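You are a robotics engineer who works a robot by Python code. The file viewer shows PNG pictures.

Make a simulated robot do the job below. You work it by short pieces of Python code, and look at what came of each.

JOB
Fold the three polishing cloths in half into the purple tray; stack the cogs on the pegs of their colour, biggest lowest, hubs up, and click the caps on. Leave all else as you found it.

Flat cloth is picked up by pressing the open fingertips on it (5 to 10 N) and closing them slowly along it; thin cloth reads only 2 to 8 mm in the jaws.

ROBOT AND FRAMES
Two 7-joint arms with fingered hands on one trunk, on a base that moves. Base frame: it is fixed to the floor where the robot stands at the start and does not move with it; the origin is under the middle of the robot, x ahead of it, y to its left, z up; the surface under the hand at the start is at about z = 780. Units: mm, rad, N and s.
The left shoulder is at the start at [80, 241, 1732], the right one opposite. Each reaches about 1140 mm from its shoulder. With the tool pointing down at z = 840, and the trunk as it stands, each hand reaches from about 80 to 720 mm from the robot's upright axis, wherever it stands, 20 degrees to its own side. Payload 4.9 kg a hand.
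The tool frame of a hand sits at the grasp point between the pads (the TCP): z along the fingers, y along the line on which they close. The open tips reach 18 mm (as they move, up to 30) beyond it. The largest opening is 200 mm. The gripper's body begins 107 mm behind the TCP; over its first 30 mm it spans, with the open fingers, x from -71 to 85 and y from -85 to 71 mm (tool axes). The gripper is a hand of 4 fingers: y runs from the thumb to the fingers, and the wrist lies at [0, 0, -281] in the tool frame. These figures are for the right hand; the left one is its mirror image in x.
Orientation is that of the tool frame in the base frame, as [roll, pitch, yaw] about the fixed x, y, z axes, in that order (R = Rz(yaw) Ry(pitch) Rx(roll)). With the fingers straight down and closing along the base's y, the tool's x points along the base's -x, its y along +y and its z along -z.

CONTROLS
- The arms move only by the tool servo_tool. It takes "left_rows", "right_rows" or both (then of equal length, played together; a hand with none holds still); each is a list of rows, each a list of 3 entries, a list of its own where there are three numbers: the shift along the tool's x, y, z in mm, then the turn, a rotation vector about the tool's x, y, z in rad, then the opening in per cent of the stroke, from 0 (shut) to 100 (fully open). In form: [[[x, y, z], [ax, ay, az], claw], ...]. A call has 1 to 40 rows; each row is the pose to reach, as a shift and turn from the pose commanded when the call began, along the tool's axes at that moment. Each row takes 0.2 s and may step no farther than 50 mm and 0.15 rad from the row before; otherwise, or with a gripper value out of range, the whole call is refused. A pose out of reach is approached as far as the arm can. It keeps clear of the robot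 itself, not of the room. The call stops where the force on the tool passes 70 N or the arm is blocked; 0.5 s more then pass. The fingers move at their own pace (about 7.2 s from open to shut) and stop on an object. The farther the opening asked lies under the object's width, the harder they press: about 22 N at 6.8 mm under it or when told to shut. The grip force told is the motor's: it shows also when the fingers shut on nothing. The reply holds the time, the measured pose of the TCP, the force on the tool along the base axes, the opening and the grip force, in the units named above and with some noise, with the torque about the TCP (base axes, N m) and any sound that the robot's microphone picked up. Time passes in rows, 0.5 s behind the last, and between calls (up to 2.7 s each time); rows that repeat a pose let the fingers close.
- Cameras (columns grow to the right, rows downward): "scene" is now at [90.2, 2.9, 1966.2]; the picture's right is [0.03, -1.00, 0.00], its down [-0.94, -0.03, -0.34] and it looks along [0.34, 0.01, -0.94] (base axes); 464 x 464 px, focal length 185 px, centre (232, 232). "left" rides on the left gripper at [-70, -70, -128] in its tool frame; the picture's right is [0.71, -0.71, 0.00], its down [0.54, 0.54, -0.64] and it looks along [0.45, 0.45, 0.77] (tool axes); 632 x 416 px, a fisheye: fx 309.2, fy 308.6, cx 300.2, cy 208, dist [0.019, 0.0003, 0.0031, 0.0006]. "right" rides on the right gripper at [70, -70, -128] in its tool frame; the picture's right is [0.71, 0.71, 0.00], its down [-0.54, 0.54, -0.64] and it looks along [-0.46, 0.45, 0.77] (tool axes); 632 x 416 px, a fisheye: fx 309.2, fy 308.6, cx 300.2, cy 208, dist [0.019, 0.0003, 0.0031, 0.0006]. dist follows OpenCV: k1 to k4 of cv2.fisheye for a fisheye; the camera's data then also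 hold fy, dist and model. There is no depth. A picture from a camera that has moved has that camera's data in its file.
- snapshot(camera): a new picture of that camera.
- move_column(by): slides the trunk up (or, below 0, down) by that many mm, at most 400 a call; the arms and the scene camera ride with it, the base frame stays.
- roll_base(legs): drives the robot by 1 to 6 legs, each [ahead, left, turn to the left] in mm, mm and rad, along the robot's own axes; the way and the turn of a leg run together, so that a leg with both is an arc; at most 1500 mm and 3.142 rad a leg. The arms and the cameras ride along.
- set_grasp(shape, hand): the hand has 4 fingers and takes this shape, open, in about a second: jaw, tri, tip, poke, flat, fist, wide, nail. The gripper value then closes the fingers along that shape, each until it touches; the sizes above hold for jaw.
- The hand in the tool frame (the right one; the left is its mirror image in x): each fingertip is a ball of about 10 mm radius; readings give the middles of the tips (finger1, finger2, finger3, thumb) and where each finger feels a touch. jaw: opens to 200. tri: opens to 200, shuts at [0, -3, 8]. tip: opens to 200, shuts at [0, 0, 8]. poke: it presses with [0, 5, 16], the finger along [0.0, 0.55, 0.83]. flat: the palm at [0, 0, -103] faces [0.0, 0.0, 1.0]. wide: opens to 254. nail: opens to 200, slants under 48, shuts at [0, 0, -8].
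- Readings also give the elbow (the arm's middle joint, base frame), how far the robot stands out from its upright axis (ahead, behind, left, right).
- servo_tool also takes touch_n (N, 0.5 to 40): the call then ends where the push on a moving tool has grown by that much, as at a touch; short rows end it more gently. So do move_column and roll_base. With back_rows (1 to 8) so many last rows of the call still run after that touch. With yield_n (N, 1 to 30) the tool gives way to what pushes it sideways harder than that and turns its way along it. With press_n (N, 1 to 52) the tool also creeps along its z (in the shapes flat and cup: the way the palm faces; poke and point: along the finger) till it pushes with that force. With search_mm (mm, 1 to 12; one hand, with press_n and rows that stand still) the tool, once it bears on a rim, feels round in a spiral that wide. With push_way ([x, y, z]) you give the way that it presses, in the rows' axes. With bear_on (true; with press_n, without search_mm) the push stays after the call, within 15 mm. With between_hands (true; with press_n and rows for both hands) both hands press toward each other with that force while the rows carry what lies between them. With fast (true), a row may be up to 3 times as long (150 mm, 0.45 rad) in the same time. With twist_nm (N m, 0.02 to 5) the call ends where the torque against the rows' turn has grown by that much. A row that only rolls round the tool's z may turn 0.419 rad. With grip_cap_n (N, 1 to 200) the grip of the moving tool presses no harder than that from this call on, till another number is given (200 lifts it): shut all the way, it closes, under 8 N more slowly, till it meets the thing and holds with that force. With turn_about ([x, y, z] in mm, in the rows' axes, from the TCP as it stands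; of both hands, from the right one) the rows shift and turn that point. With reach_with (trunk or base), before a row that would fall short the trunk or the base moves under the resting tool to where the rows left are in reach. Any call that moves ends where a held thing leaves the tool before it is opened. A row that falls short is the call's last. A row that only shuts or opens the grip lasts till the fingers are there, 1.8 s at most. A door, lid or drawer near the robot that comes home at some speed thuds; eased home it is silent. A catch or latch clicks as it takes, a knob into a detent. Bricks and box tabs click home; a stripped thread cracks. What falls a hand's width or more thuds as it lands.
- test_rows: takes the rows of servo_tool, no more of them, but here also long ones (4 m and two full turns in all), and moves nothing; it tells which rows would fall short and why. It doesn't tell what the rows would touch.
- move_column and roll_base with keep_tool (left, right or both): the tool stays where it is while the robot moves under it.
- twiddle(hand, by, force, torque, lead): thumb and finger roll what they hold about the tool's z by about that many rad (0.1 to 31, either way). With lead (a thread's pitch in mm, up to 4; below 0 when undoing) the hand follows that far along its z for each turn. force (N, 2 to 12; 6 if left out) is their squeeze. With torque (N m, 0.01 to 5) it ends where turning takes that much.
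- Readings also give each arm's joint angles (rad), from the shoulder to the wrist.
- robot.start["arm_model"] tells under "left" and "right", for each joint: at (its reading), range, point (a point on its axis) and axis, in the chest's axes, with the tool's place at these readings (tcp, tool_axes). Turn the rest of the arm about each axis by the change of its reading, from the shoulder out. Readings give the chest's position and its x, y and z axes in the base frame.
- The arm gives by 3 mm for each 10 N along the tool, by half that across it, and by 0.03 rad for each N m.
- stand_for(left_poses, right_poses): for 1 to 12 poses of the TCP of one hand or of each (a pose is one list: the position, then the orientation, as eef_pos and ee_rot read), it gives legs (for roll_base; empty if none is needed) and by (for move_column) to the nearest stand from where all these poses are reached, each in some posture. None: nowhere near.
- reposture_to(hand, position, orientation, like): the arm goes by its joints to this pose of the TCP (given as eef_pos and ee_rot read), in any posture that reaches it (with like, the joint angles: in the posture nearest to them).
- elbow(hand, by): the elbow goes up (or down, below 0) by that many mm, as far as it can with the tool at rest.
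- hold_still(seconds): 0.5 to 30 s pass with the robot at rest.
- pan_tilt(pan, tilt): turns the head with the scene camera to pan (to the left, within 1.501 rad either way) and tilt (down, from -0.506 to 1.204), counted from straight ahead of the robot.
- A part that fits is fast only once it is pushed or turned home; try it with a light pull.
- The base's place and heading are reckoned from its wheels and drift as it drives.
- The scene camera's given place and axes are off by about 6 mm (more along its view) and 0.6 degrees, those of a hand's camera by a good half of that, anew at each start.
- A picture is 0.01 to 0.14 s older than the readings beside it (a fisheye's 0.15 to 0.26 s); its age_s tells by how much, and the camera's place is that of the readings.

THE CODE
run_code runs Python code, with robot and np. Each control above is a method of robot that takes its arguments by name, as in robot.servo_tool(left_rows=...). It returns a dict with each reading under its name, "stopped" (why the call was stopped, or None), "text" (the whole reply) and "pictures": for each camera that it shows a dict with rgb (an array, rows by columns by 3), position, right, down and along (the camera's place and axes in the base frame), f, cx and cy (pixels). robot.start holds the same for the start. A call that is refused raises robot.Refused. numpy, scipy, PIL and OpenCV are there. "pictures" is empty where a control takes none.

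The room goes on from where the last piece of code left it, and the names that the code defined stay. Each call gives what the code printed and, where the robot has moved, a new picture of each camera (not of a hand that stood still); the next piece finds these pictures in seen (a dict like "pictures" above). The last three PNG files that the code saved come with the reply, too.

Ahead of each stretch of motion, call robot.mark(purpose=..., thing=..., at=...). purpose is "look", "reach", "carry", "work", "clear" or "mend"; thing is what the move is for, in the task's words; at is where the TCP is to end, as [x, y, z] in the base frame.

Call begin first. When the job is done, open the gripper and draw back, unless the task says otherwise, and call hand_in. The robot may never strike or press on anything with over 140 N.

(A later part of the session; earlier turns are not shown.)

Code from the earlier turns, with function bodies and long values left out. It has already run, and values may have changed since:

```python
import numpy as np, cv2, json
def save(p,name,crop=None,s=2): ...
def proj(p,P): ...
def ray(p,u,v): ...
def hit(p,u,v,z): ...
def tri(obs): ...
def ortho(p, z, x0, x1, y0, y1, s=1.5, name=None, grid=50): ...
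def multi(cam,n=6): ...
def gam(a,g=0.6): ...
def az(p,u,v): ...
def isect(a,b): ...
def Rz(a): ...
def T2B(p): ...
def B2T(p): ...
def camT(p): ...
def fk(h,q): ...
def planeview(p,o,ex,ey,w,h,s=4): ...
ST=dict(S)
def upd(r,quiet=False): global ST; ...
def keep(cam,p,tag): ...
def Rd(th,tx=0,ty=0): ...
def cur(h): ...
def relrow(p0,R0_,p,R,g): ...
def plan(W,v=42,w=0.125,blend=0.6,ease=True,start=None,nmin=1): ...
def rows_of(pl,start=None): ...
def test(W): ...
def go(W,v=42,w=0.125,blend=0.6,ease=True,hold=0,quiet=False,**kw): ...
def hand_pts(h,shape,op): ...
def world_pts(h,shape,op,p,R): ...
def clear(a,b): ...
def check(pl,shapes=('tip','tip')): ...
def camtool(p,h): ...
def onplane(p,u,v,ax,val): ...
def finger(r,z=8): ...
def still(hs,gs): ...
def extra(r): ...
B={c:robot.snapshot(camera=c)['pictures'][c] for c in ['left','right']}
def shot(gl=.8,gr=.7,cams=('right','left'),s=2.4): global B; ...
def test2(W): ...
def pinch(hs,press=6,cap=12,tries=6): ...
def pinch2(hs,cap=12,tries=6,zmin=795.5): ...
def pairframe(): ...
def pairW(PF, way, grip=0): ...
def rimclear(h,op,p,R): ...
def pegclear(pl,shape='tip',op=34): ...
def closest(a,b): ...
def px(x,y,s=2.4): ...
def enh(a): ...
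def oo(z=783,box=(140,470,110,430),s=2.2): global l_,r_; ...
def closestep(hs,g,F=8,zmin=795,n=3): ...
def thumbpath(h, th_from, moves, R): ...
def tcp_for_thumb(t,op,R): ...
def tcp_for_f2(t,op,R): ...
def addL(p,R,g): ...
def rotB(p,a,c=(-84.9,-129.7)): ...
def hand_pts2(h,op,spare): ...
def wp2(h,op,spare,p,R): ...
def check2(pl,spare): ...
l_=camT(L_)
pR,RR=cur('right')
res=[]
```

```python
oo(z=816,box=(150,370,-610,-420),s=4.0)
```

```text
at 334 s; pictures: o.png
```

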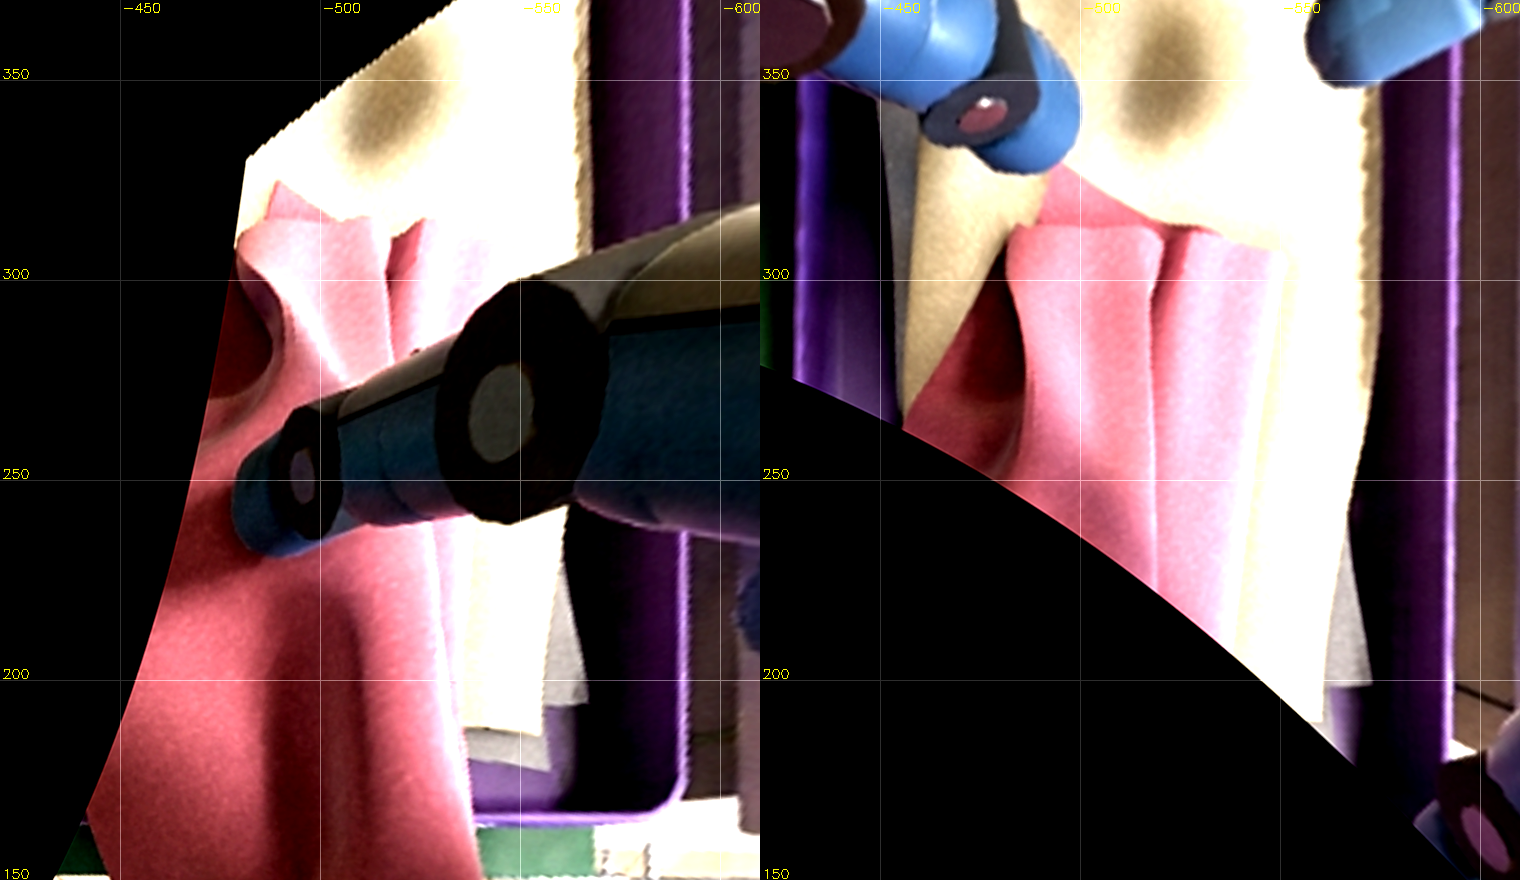

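```python
res=[]
for thL in (-185,-180,-175,-170,-165,-160,-155):
  a=wp2('left',34,144,(292,-500,817),Rd(thL)); a2=wp2('left',0,116,(292,-500,817),Rd(thL)); a3=wp2('left',0,116,(292,-500,845),Rd(thL))
  row=[]
  for thR in (-174,-170,-165,-161,-153,-145):
        b=wp2('right',0,116,pR,Rd(thR))
        row.append((round(clear(a,b)),round(clear(a2,b)),round(clear(a3,b))))
  print(thL,row)
```

```text
-185 [(-10, -10, -8), (-16, -16, -13), (-23, -20, -19), (-18, -17, -19), (-6, -5, -8), (7, 8, 4)]
-180 [(-17, -16, -15), (-23, -21, -19), (-19, -17, -18), (-12, -11, -13), (1, 2, -2), (14, 15, 10)]
-175 [(-24, -21, -20), (-21, -19, -19), (-12, -11, -12), (-6, -5, -6), (8, 9, 6), (15, 18, 18)]
-170 [(-21, -19, -18), (-14, -13, -13), (-5, -5, -5), (1, 2, 1), (14, 15, 13), (11, 11, 25)]
-165 [(-14, -13, -12), (-7, -7, -6), (2, 2, 2), (8, 8, 8), (8, 8, 20), (4, 4, 20)]
-160 [(-7, -7, -5), (0, 0, 1), (8, 8, 9), (7, 7, 15), (0, 0, 14), (-3, -3, 13)]
-155 [(0, 0, -3), (6, 6, 4), (4, 4, 12), (0, 0, 11), (-7, -7, 8), (-8, -8, 8)]
at 334 s; pictures: none, as the robot has not moved
```

```python
RL=Rd(-160,0,-2)
W={'left':[((310,-508,850),Rd(-163,0,-1),17.5),((292,-500,836),RL,17.5)],'right':[(pR,Rd(-162),0),(pR,Rd(-163),0)]}
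pl=plan(W,v=22)
print(check2(pl,dict(left=144,right=116)))
for z in (830,823,817): print(round(clear(wp2('left',34,144,(292,-500,z),RL),wp2('right',0,116,pR,Rd(-163)))),round(clear(wp2('left',0,116,(292,-500,z),RL),wp2('right',0,116,pR,Rd(-163)))))
robot.mark(purpose='mend',thing='pink polishing cloth',at=T2B(np.array([292,-500,817.])).tolist())
r=go(W,v=22); extra(r)
print(ST['left_fingertips'],ST['right_fingertips'])
shot(1.0,1.0)
```

```text
[34, 23, 15, 12]
12 12
12 12
12 12
t=335.6 stopped=None
 left T[ 291.7 -499.2  836.9] F[0.  0.4 1.6] open 34.3 grip 0.2
 right T[ 113.6 -519.3  851.2] F[ 0.7  0.2 -0.3] open 16.7 grip 12.3
[]
[[-138.6, 0.3, -6.9], [-0.1, 27.2, 7.8], [145.7, 0.0, -12.7], [0.0, -26.6, 8.1]] [[116.5, -0.3, 6.3], [1.8, 14.6, 3.8], [-115.1, -0.2, 6.3], [-0.6, -5.6, 4.6]]
at 336 s; pictures: scene, left, r.png, l.png
```

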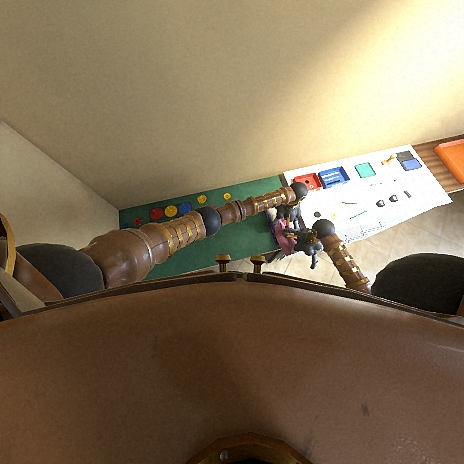

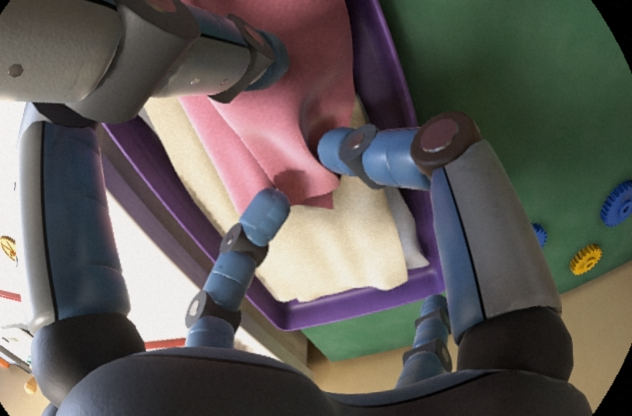

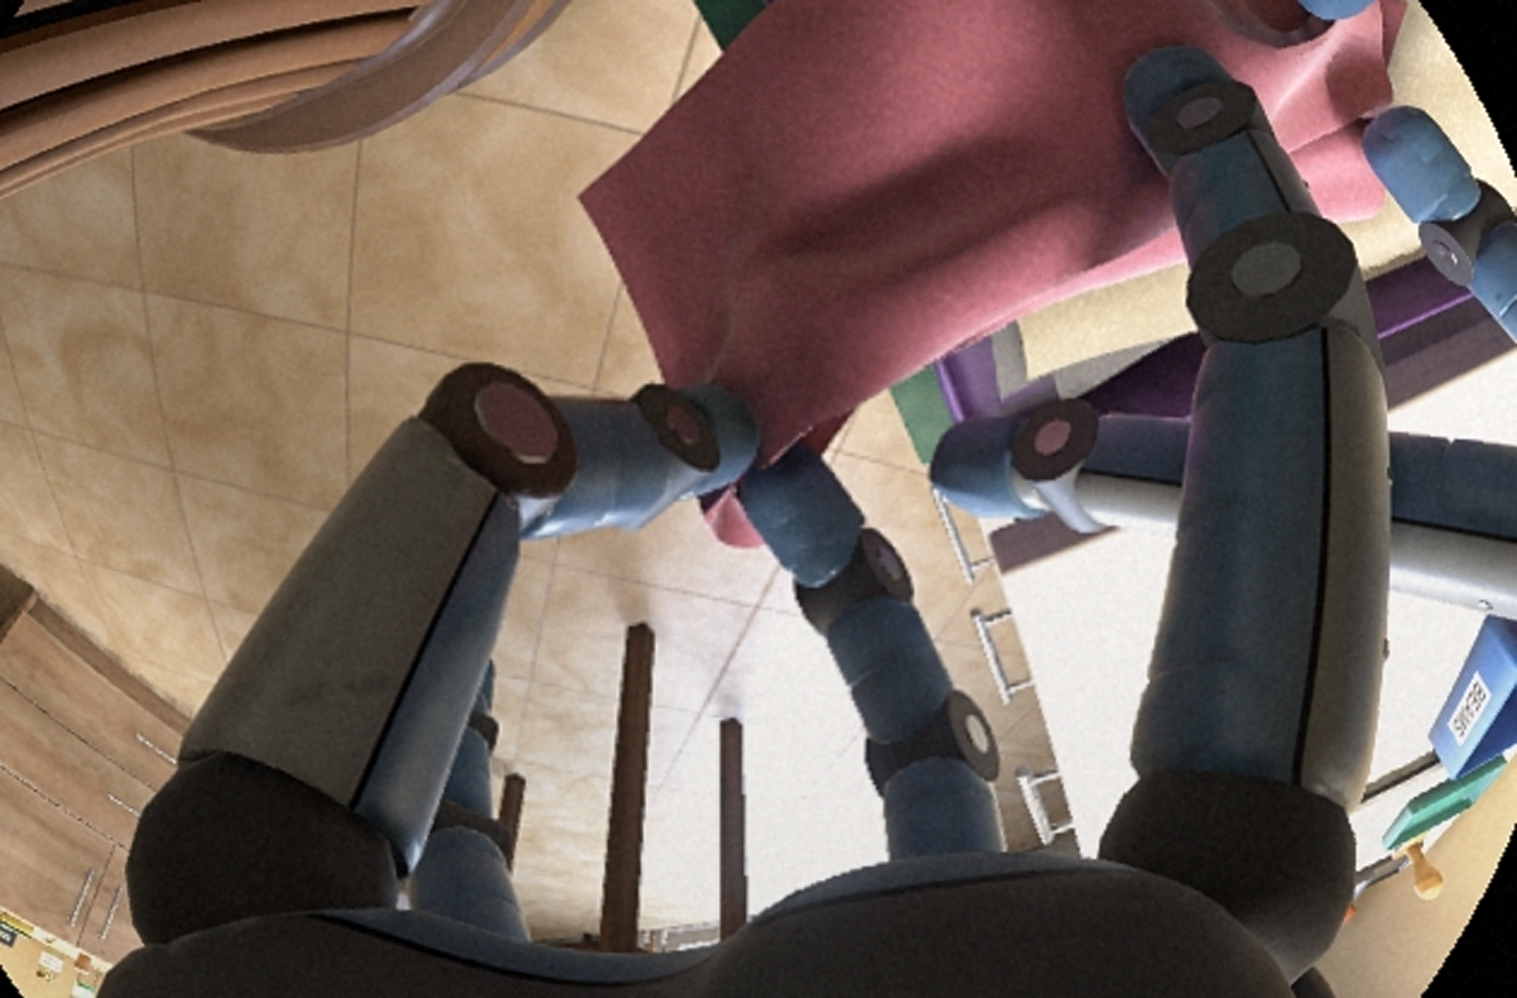

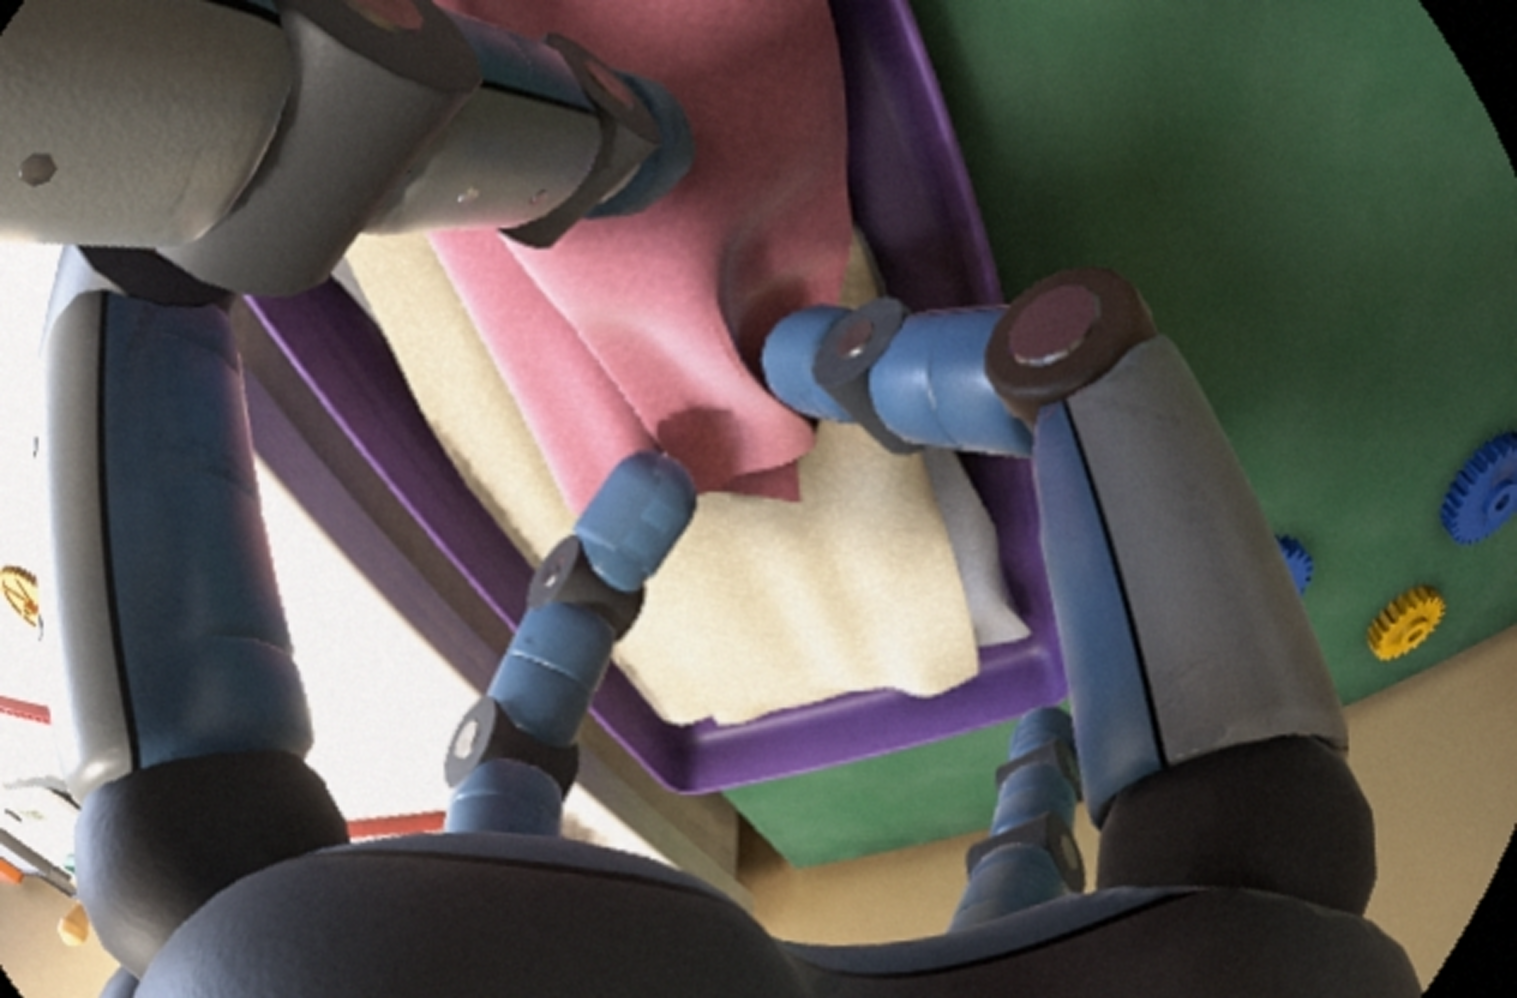

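```python
b=camT(B['left'])
for a_,b_ in [((805,243),(814,432)),((797,312),(798,498)),((770,256),(778,463)),((700,60),(720,290))]:
    print(tri([(l_,*px(*a_)),(b,*px(*b_))]))
print(r['text'])
```

```text
(array([ 326.73308978, -486.32963568,  781.06696983]), [0.21080644899182754, 0.21080644899188017])
(array([ 341.41434875, -497.59401234,  790.30659556]), [0.007143025505901448, 0.007143025505863104])
(array([ 316.28749824, -494.25597265,  805.82265123]), [0.21727305687834889, 0.21727305687829346])
(array([ 262.57275877, -484.66250329,  813.77685536]), [1.5162975317335428, 1.516297531733397])
time_s: 335.6
left_eef_pos: [420.3, -397.0, 836.9]
left_ee_rot: [3.142, 0.033, 0.635]
left_ft_force: [-0.1, 0.4, 1.6]
left_ft_torque: [0.1, -0.16, -0.01]
left_opening: 34.3
left_gripper_force: 0.2
left_shape: tip
left_fingertips: [[-138.6, 0.3, -6.9], [-0.1, 27.2, 7.8], [145.7, 0.0, -12.7], [0.0, -26.6, 8.1]]
left_joint angles: [-0.379, 0.63, -0.944, 1.03, 0.532, -1.44, 0.216]
left_elbow: [244.0, -26.0, 1205.0]
right_eef_pos: [255.0, -466.4, 851.2]
right_ee_rot: [3.14, 0.0, 0.583]
right_ft_force: [0.6, 0.4, -0.3]
right_ft_torque: [-0.02, 0.12, -0.08]
right_opening: 16.7
right_gripper_force: 12.3
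right_shape: tip
right_fingertips: [[116.5, -0.3, 6.3], [1.8, 14.6, 3.8], [-115.1, -0.2, 6.3], [-0.6, -5.6, 4.6]]
right_joint angles: [-0.981, -0.703, 0.691, 2.1, 0.421, -1.524, 1.382]
right_elbow: [-134.0, -605.0, 1190.0]
left joints allow a turn about the tool's z of: [3.491, -2.967]
right joints allow a turn about the tool's z of: [2.269, -5.061]
trunk travel left (down, up): [-570.0, 270.0]
robot x, y, heading: [-84.0, -127.0, -0.008]
stands out: [640.0, 300.0, 340.0, 560.0]
chest position: [-83.4, -133.3, 1551.8]
chest axes: [[1.0, -0.0026, -0.0025], [0.0026, 1.0, 0.0023], [0.0024, -0.0023, 1.0]]
head pan, tilt: [0.031, 1.22]
at 336 s; pictures: none, as the robot has not moved
```

```python
r=go({'left':[((290,-500.5,826),RL,17.5),((289.5,-500.5,814),RL,17.5)]},v=9,touch_n=5); extra(r)
print(ST['left_fingertips'],ST['right_fingertips'])
shot(1.0,1.0)
```

```text
t=336.9 stopped=None
 left T[ 289.2 -500.9  813.9] F[-0.1 -0.2  2.8] open 34.7 grip 0.1
 right T[ 113.6 -519.3  851.2] F[ 0.7  0.2 -0.3] open 16.7 grip 11.7
[]
[[-146.2, 0.2, -13.2], [-0.1, 27.2, 7.8], [145.7, 0.0, -12.7], [-0.2, -27.9, 7.6]] [[116.5, -0.3, 6.3], [1.8, 14.6, 3.8], [-115.1, -0.2, 6.3], [-0.6, -5.6, 4.6]]
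at 337 s; pictures: scene, left, r.png, l.png
```

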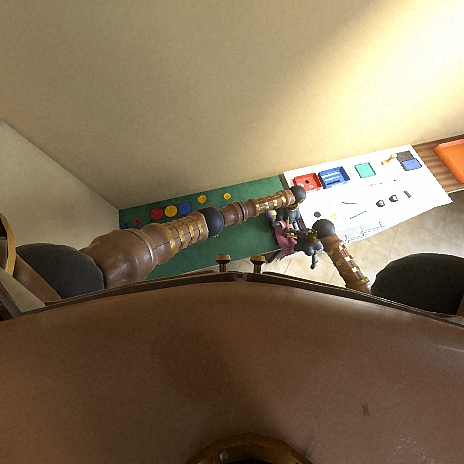

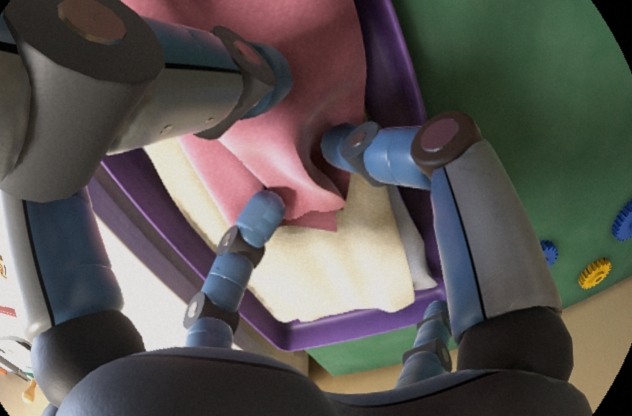

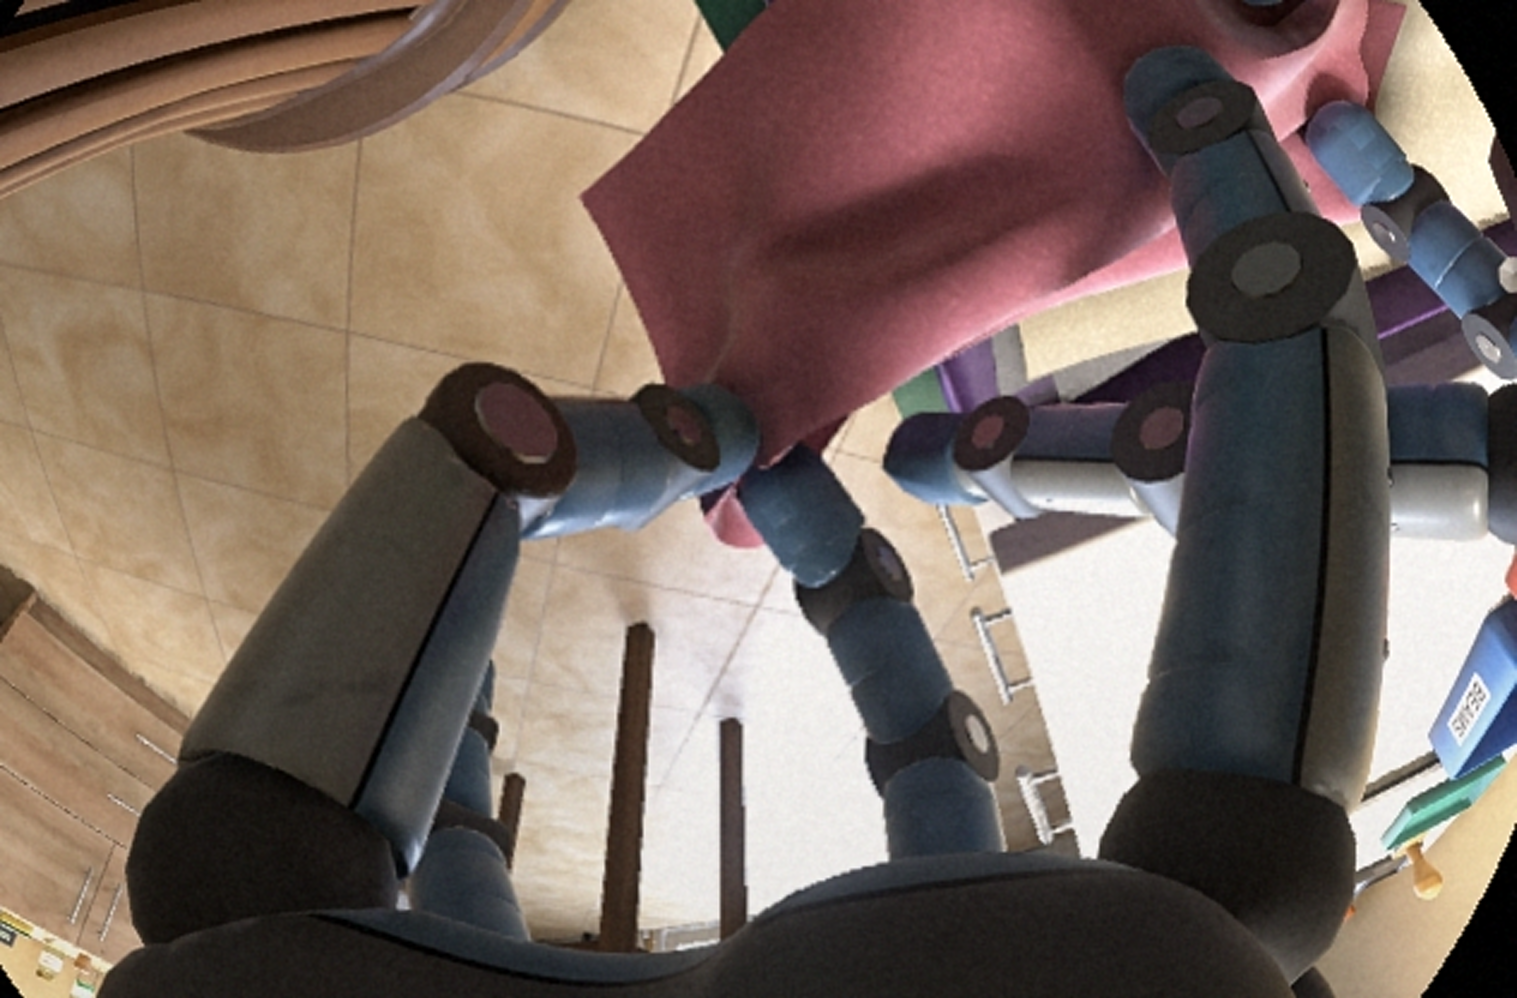

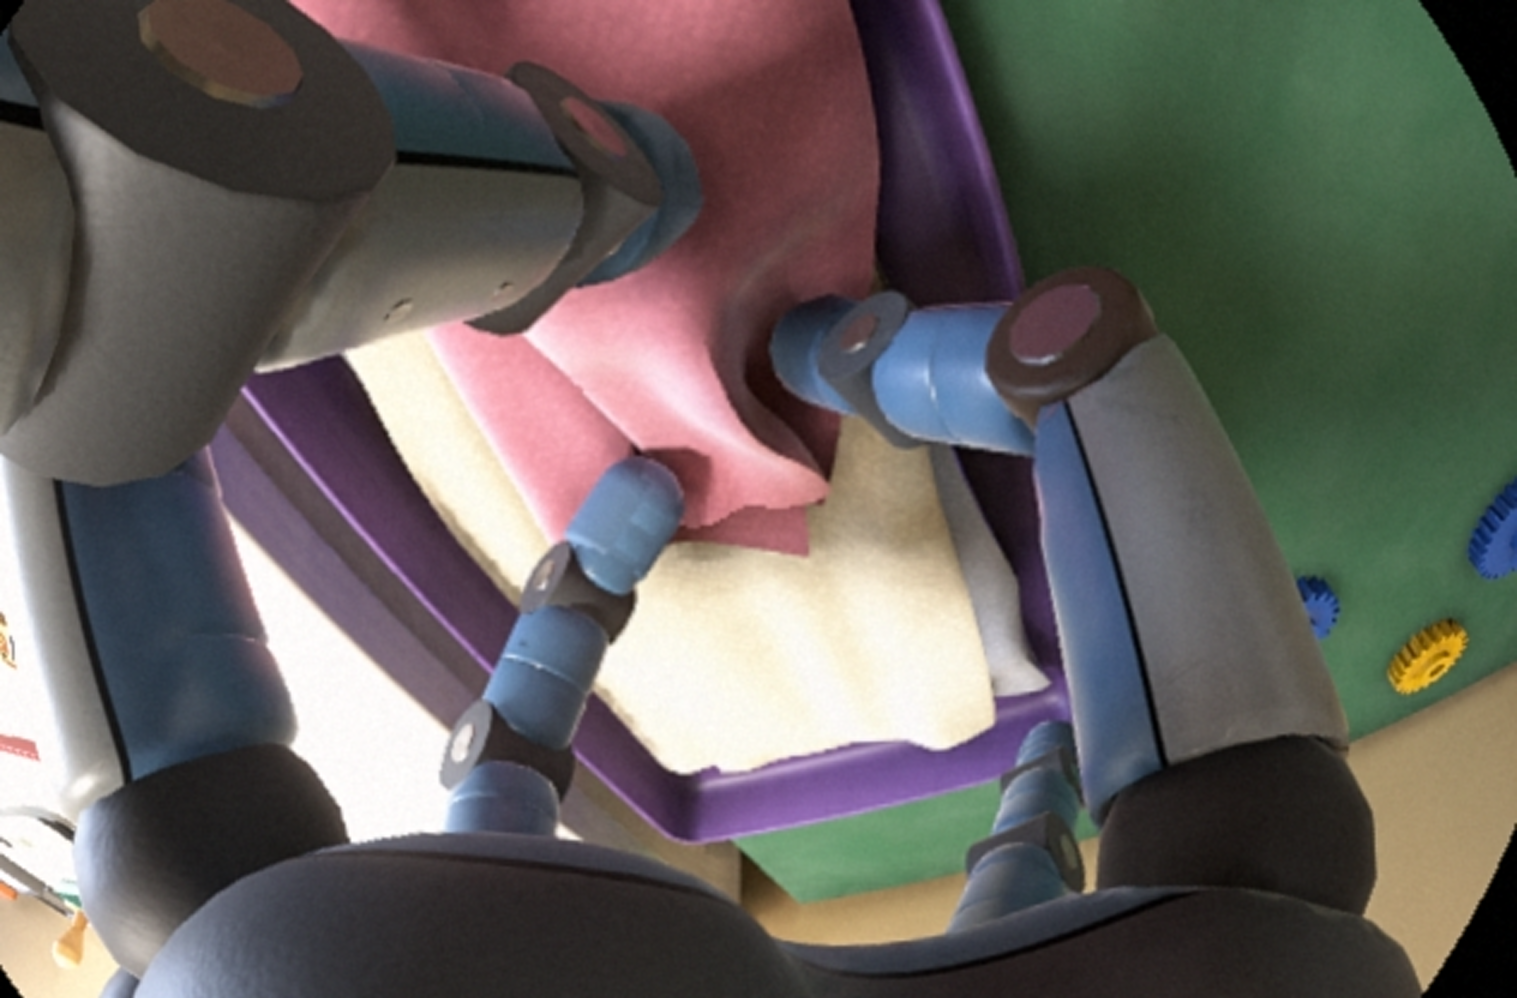

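```python
p0,R0=cur('left'); RL=Rd(-160,0,-3.5)
rows=[relrow(p0,R0,(289.5,-500.5,814),RL,g) for g in (14,11,8,6)]+[relrow(p0,R0,(289.5,-500.5,814.5),RL,4)]
r=upd(robot.servo_tool(left_rows=rows,grip_cap_n=12)); extra(r)
print(ST['left_fingertips'],ST['right_fingertips'])
shot(1.0,1.0,cams=('left',))
```

```text
t=339.0 stopped=None
 left T[ 289.9 -500.5  813.5] F[1.2 0.3 1.3] open 16.3 grip 12.2
 right T[ 113.6 -519.3  851.2] F[ 0.8  0.2 -0.3] open 16.7 grip 11.2
[]
[[-125.3, 0.1, 0.7], [1.0, 7.5, 1.7], [126.3, -0.2, 3.0], [0.0, -10.9, 4.7]] [[116.5, -0.3, 6.3], [1.8, 14.6, 3.8], [-115.1, -0.2, 6.3], [-0.6, -5.6, 4.6]]
at 339 s; pictures: scene, left, l.png
```

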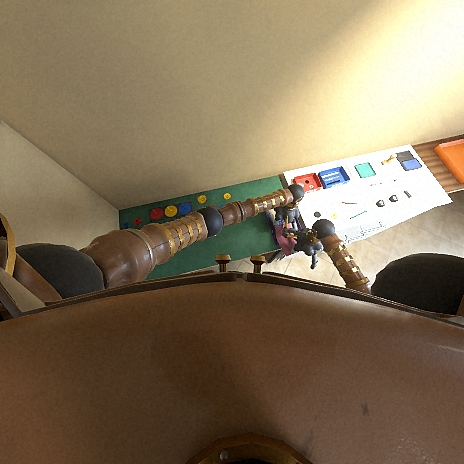

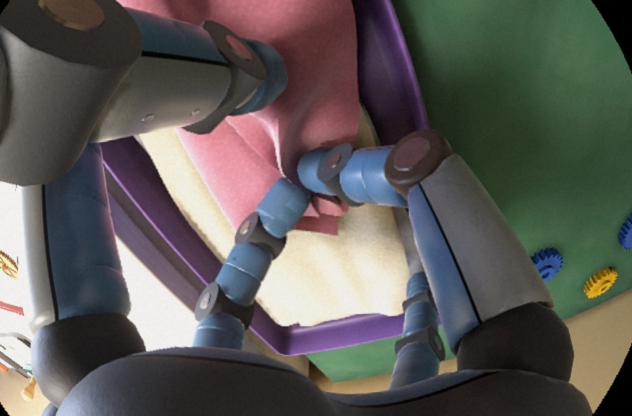

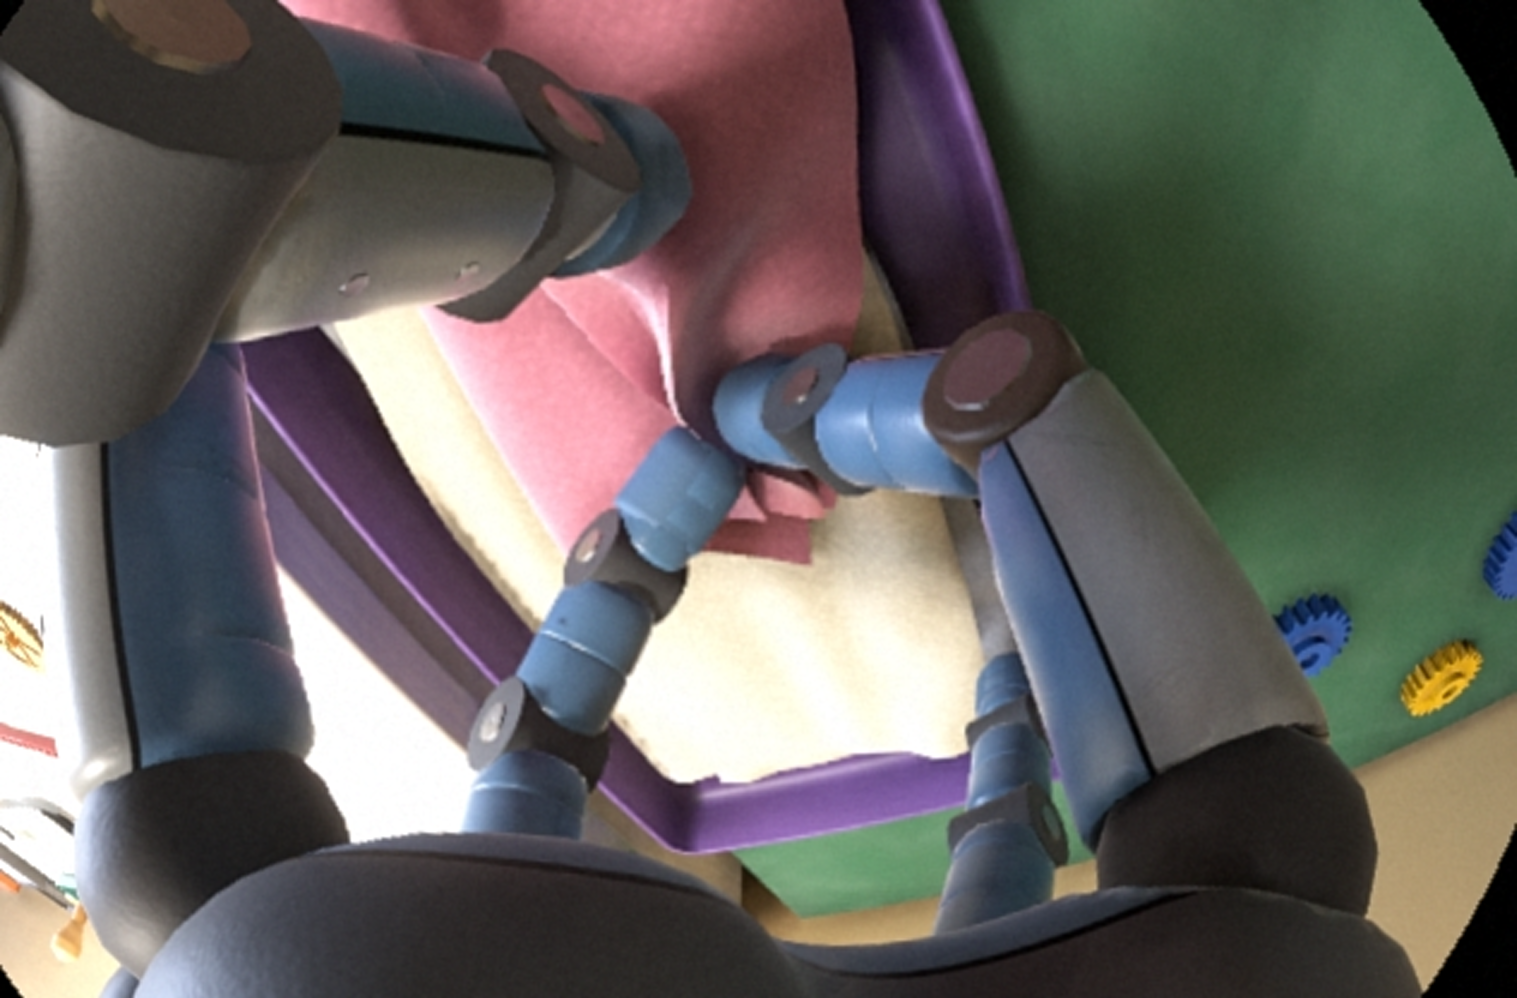

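```python
save(gam(multi('left',4)['rgb'],.7),'z0.png',(240,110,400,270),6)
r=go({'left':[((288.5,-502,822),RL,0),((288,-504,832),RL,0)]},v=8); extra(r)
print(ST['left_fingertips'],ST['right_fingertips'])
shot(1.0,1.0,cams=('right',))
save(gam(multi('left',4)['rgb'],.7),'z1.png',(240,110,400,270),6)
```

```text
t=340.3 stopped=None
 left T[ 287.7 -503.6  832. ] F[-0.3 -0.   1.1] open 16.0 grip 12.3
 right T[ 113.6 -519.3  851.2] F[ 0.7  0.2 -0.3] open 16.7 grip 11.8
[]
[[-114.8, -0.4, 6.2], [0.0, 8.6, 3.3], [115.0, -0.6, 5.8], [0.0, -10.9, 4.7]] [[116.5, -0.3, 6.3], [1.8, 14.6, 3.8], [-115.1, -0.2, 6.3], [-0.6, -5.6, 4.6]]
at 340 s; pictures: scene, left, z0.png, r.png, z1.png
```

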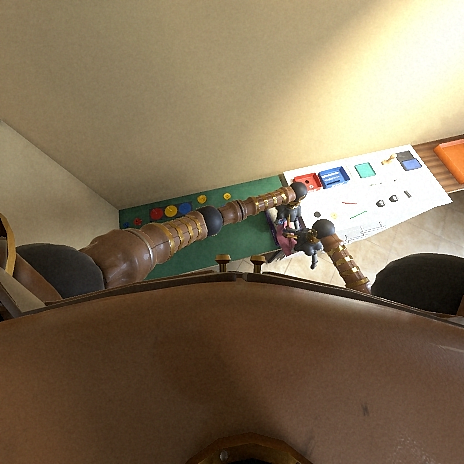

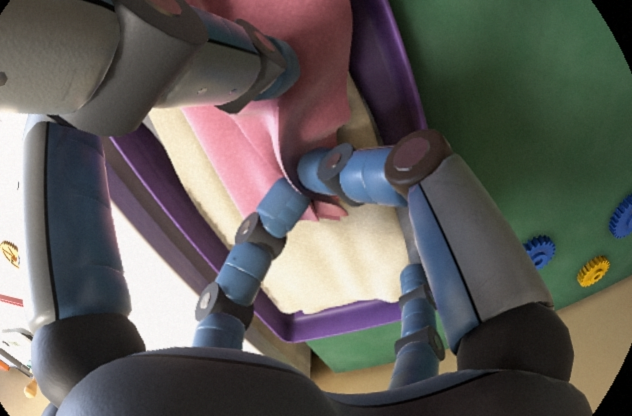

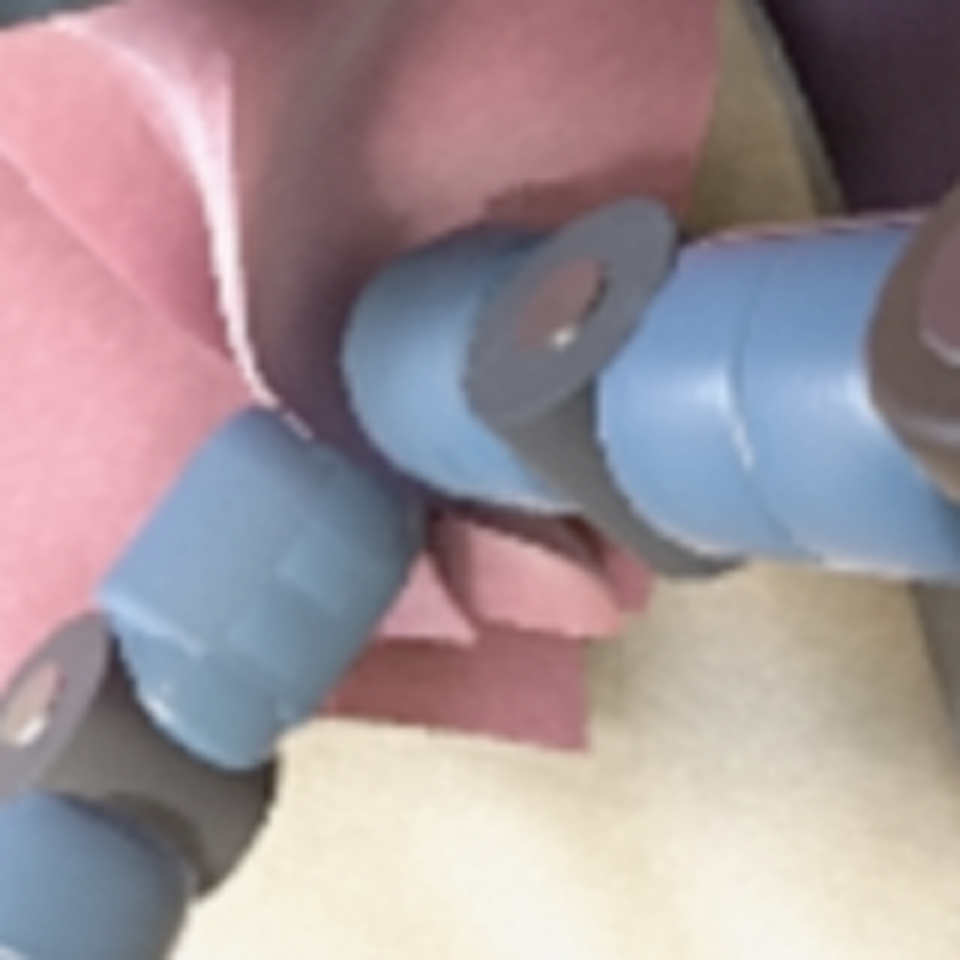

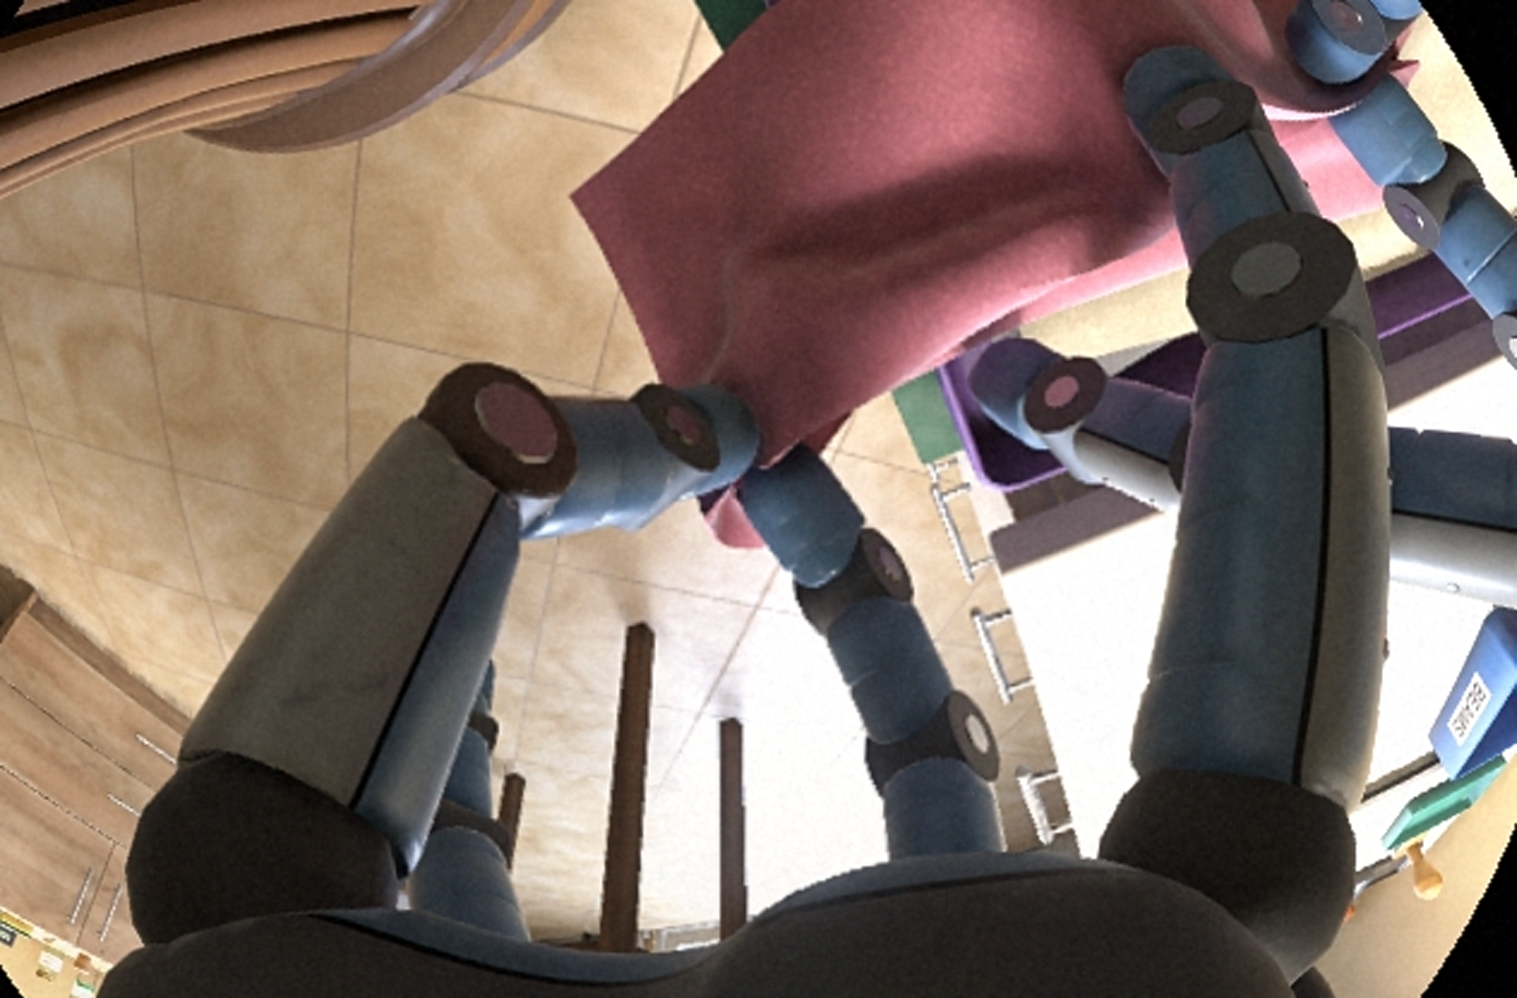

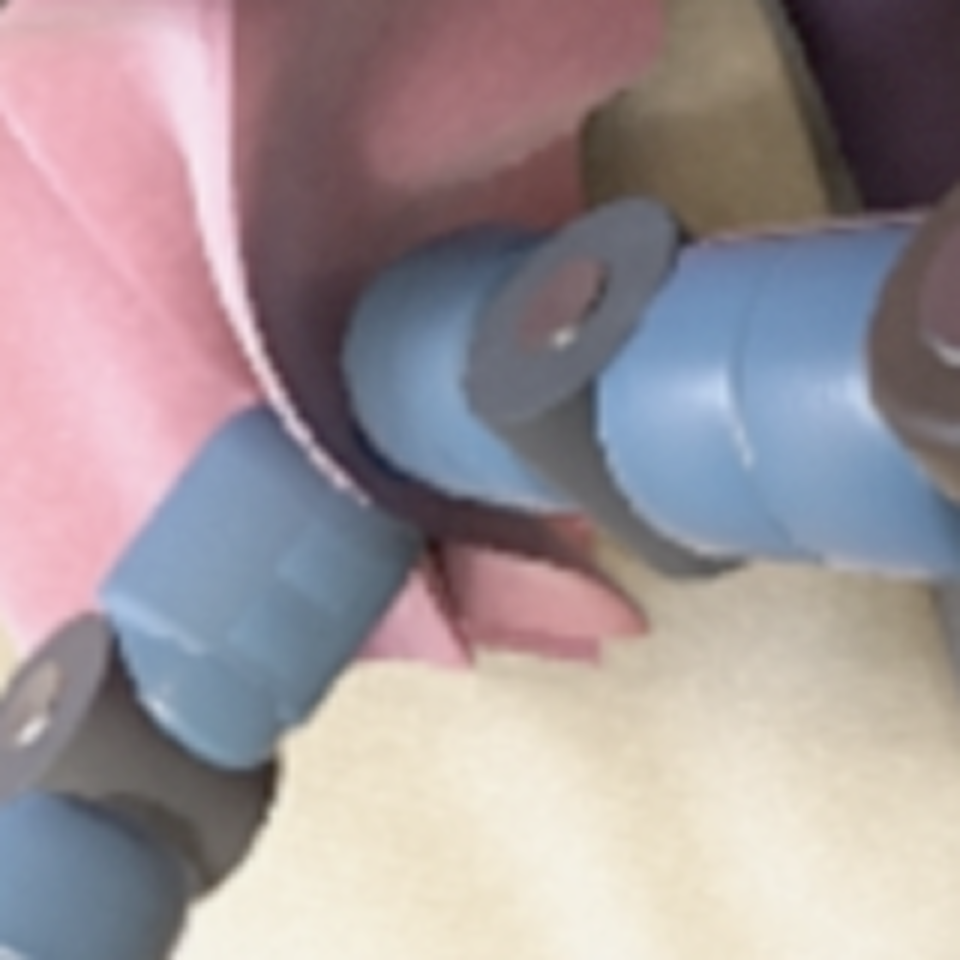

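```python
PF=pairframe(); print(PF['C'],PF['ang'],PF['D'],PF['y'])
for D in (173,):
  for thL in (-175,-172,-169,-166,-163,-160):
    row=[]
    for thR in (-174,-170,-166,-162,-158):
        RLx=Rd(thL,0,-2); RRx=Rd(thR,0,2)
        a=wp2('left',0,116,np.array([313+D/2,-500,900])-RLx@[0,PF['y']['left'],0],RLx); b=wp2('right',0,116,np.array([313-D/2,-500,900])-RRx@[0,PF['y']['right'],0],RRx)
        row.append(round(clear(a,b)))
    print(D,thL,row)
```

```text
[ 201.11097652 -513.05498015  841.60564514] 6.962696636356718 173.6966667942328 {'left': np.float64(-1.1500000000000004), 'right': np.float64(4.5)}
173 -175 [-3, 3, 9, 14, 20]
173 -172 [2, 7, 13, 19, 24]
173 -169 [6, 12, 17, 23, 22]
173 -166 [10, 16, 21, 19, 19]
173 -163 [11, 18, 17, 15, 15]
173 -160 [13, 14, 13, 12, 12]
at 340 s; pictures: none, as the robot has not moved
```

```python
PF['D']=172.5; PF['R']={'left':Rd(-168,0,-2),'right':Rd(-165,0,1)}
W=pairW(PF,[(203,-512,868,6,0,-10),(222,-505,905,4,0,-2),(265,-492,935,2,0,0),(313,-480,945,0,0,0)])
pl=plan(W,v=14,w=0.05)
print(len(pl['left']),check2(pl,dict(left=116,right=116)))
print([round(np.linalg.norm((a[0]+a[1]@[0,PF['y']['left'],4])-(b[0]+b[1]@[0,PF['y']['right'],4])),1) for a,b in zip(pl['left'],pl['right'])])
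t=robot.test_rows(**rows_of(pl)); print(t['text'])
```

```text
15 [16, 17, 17, 18, 20, 20, 20, 20, 20, 20, 20, 20, 20, 20, 20]
[np.float64(173.9), np.float64(173.0), np.float64(172.5), np.float64(172.4), np.float64(172.3), np.float64(172.3), np.float64(172.3), np.float64(172.3), np.float64(172.3), np.float64(172.3), np.float64(172.3), np.float64(172.3), np.float64(172.3), np.float64(172.3), np.float64(172.3)]
every row is in reach
left fingertips at the last pose, as now bent (base frame): [[417.0, -404.0, 944.0], [522.0, -357.0, 943.0], [620.0, -296.0, 936.0], [513.0, -340.0, 942.0]]
right fingertips at the last pose, as now bent (base frame): [[450.0, -333.0, 941.0], [360.0, -405.0, 942.0], [252.0, -453.0, 937.0], [348.0, -388.0, 941.0]]
at 340 s; pictures: scene
```

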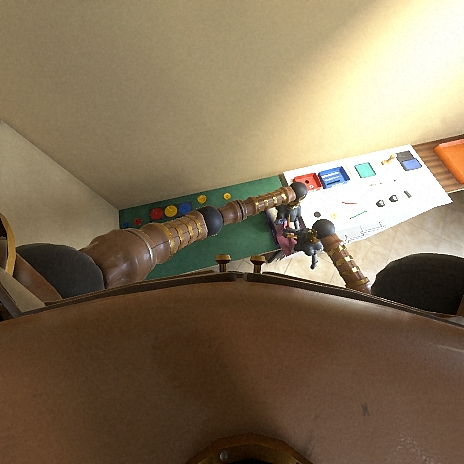

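```python
robot.mark(purpose='carry',thing='pink polishing cloth',at=T2B(np.array([313,-480,945.])).tolist())
r=go(W,v=14,w=0.05,hold=1); extra(r)
print(ST['left_fingertips'],ST['right_fingertips'])
shot(.8,.8)
```

```text
t=343.9 stopped=None
 left T[ 399.4 -481.7  945.4] F[ 0.1 -0.4  0.5] open 16.0 grip 11.9
 right T[ 226.3 -476.4  945.1] F[ 0.4 -0.3 -1.7] open 16.7 grip 12.0
[]
[[-114.8, -0.4, 6.2], [0.0, 8.6, 3.3], [115.0, -0.6, 5.8], [0.0, -10.9, 4.7]] [[116.5, -0.3, 6.3], [1.8, 14.6, 3.8], [-115.1, -0.2, 6.3], [-0.6, -5.6, 4.6]]
at 346 s; pictures: scene, right, left, r.png, l.png
```

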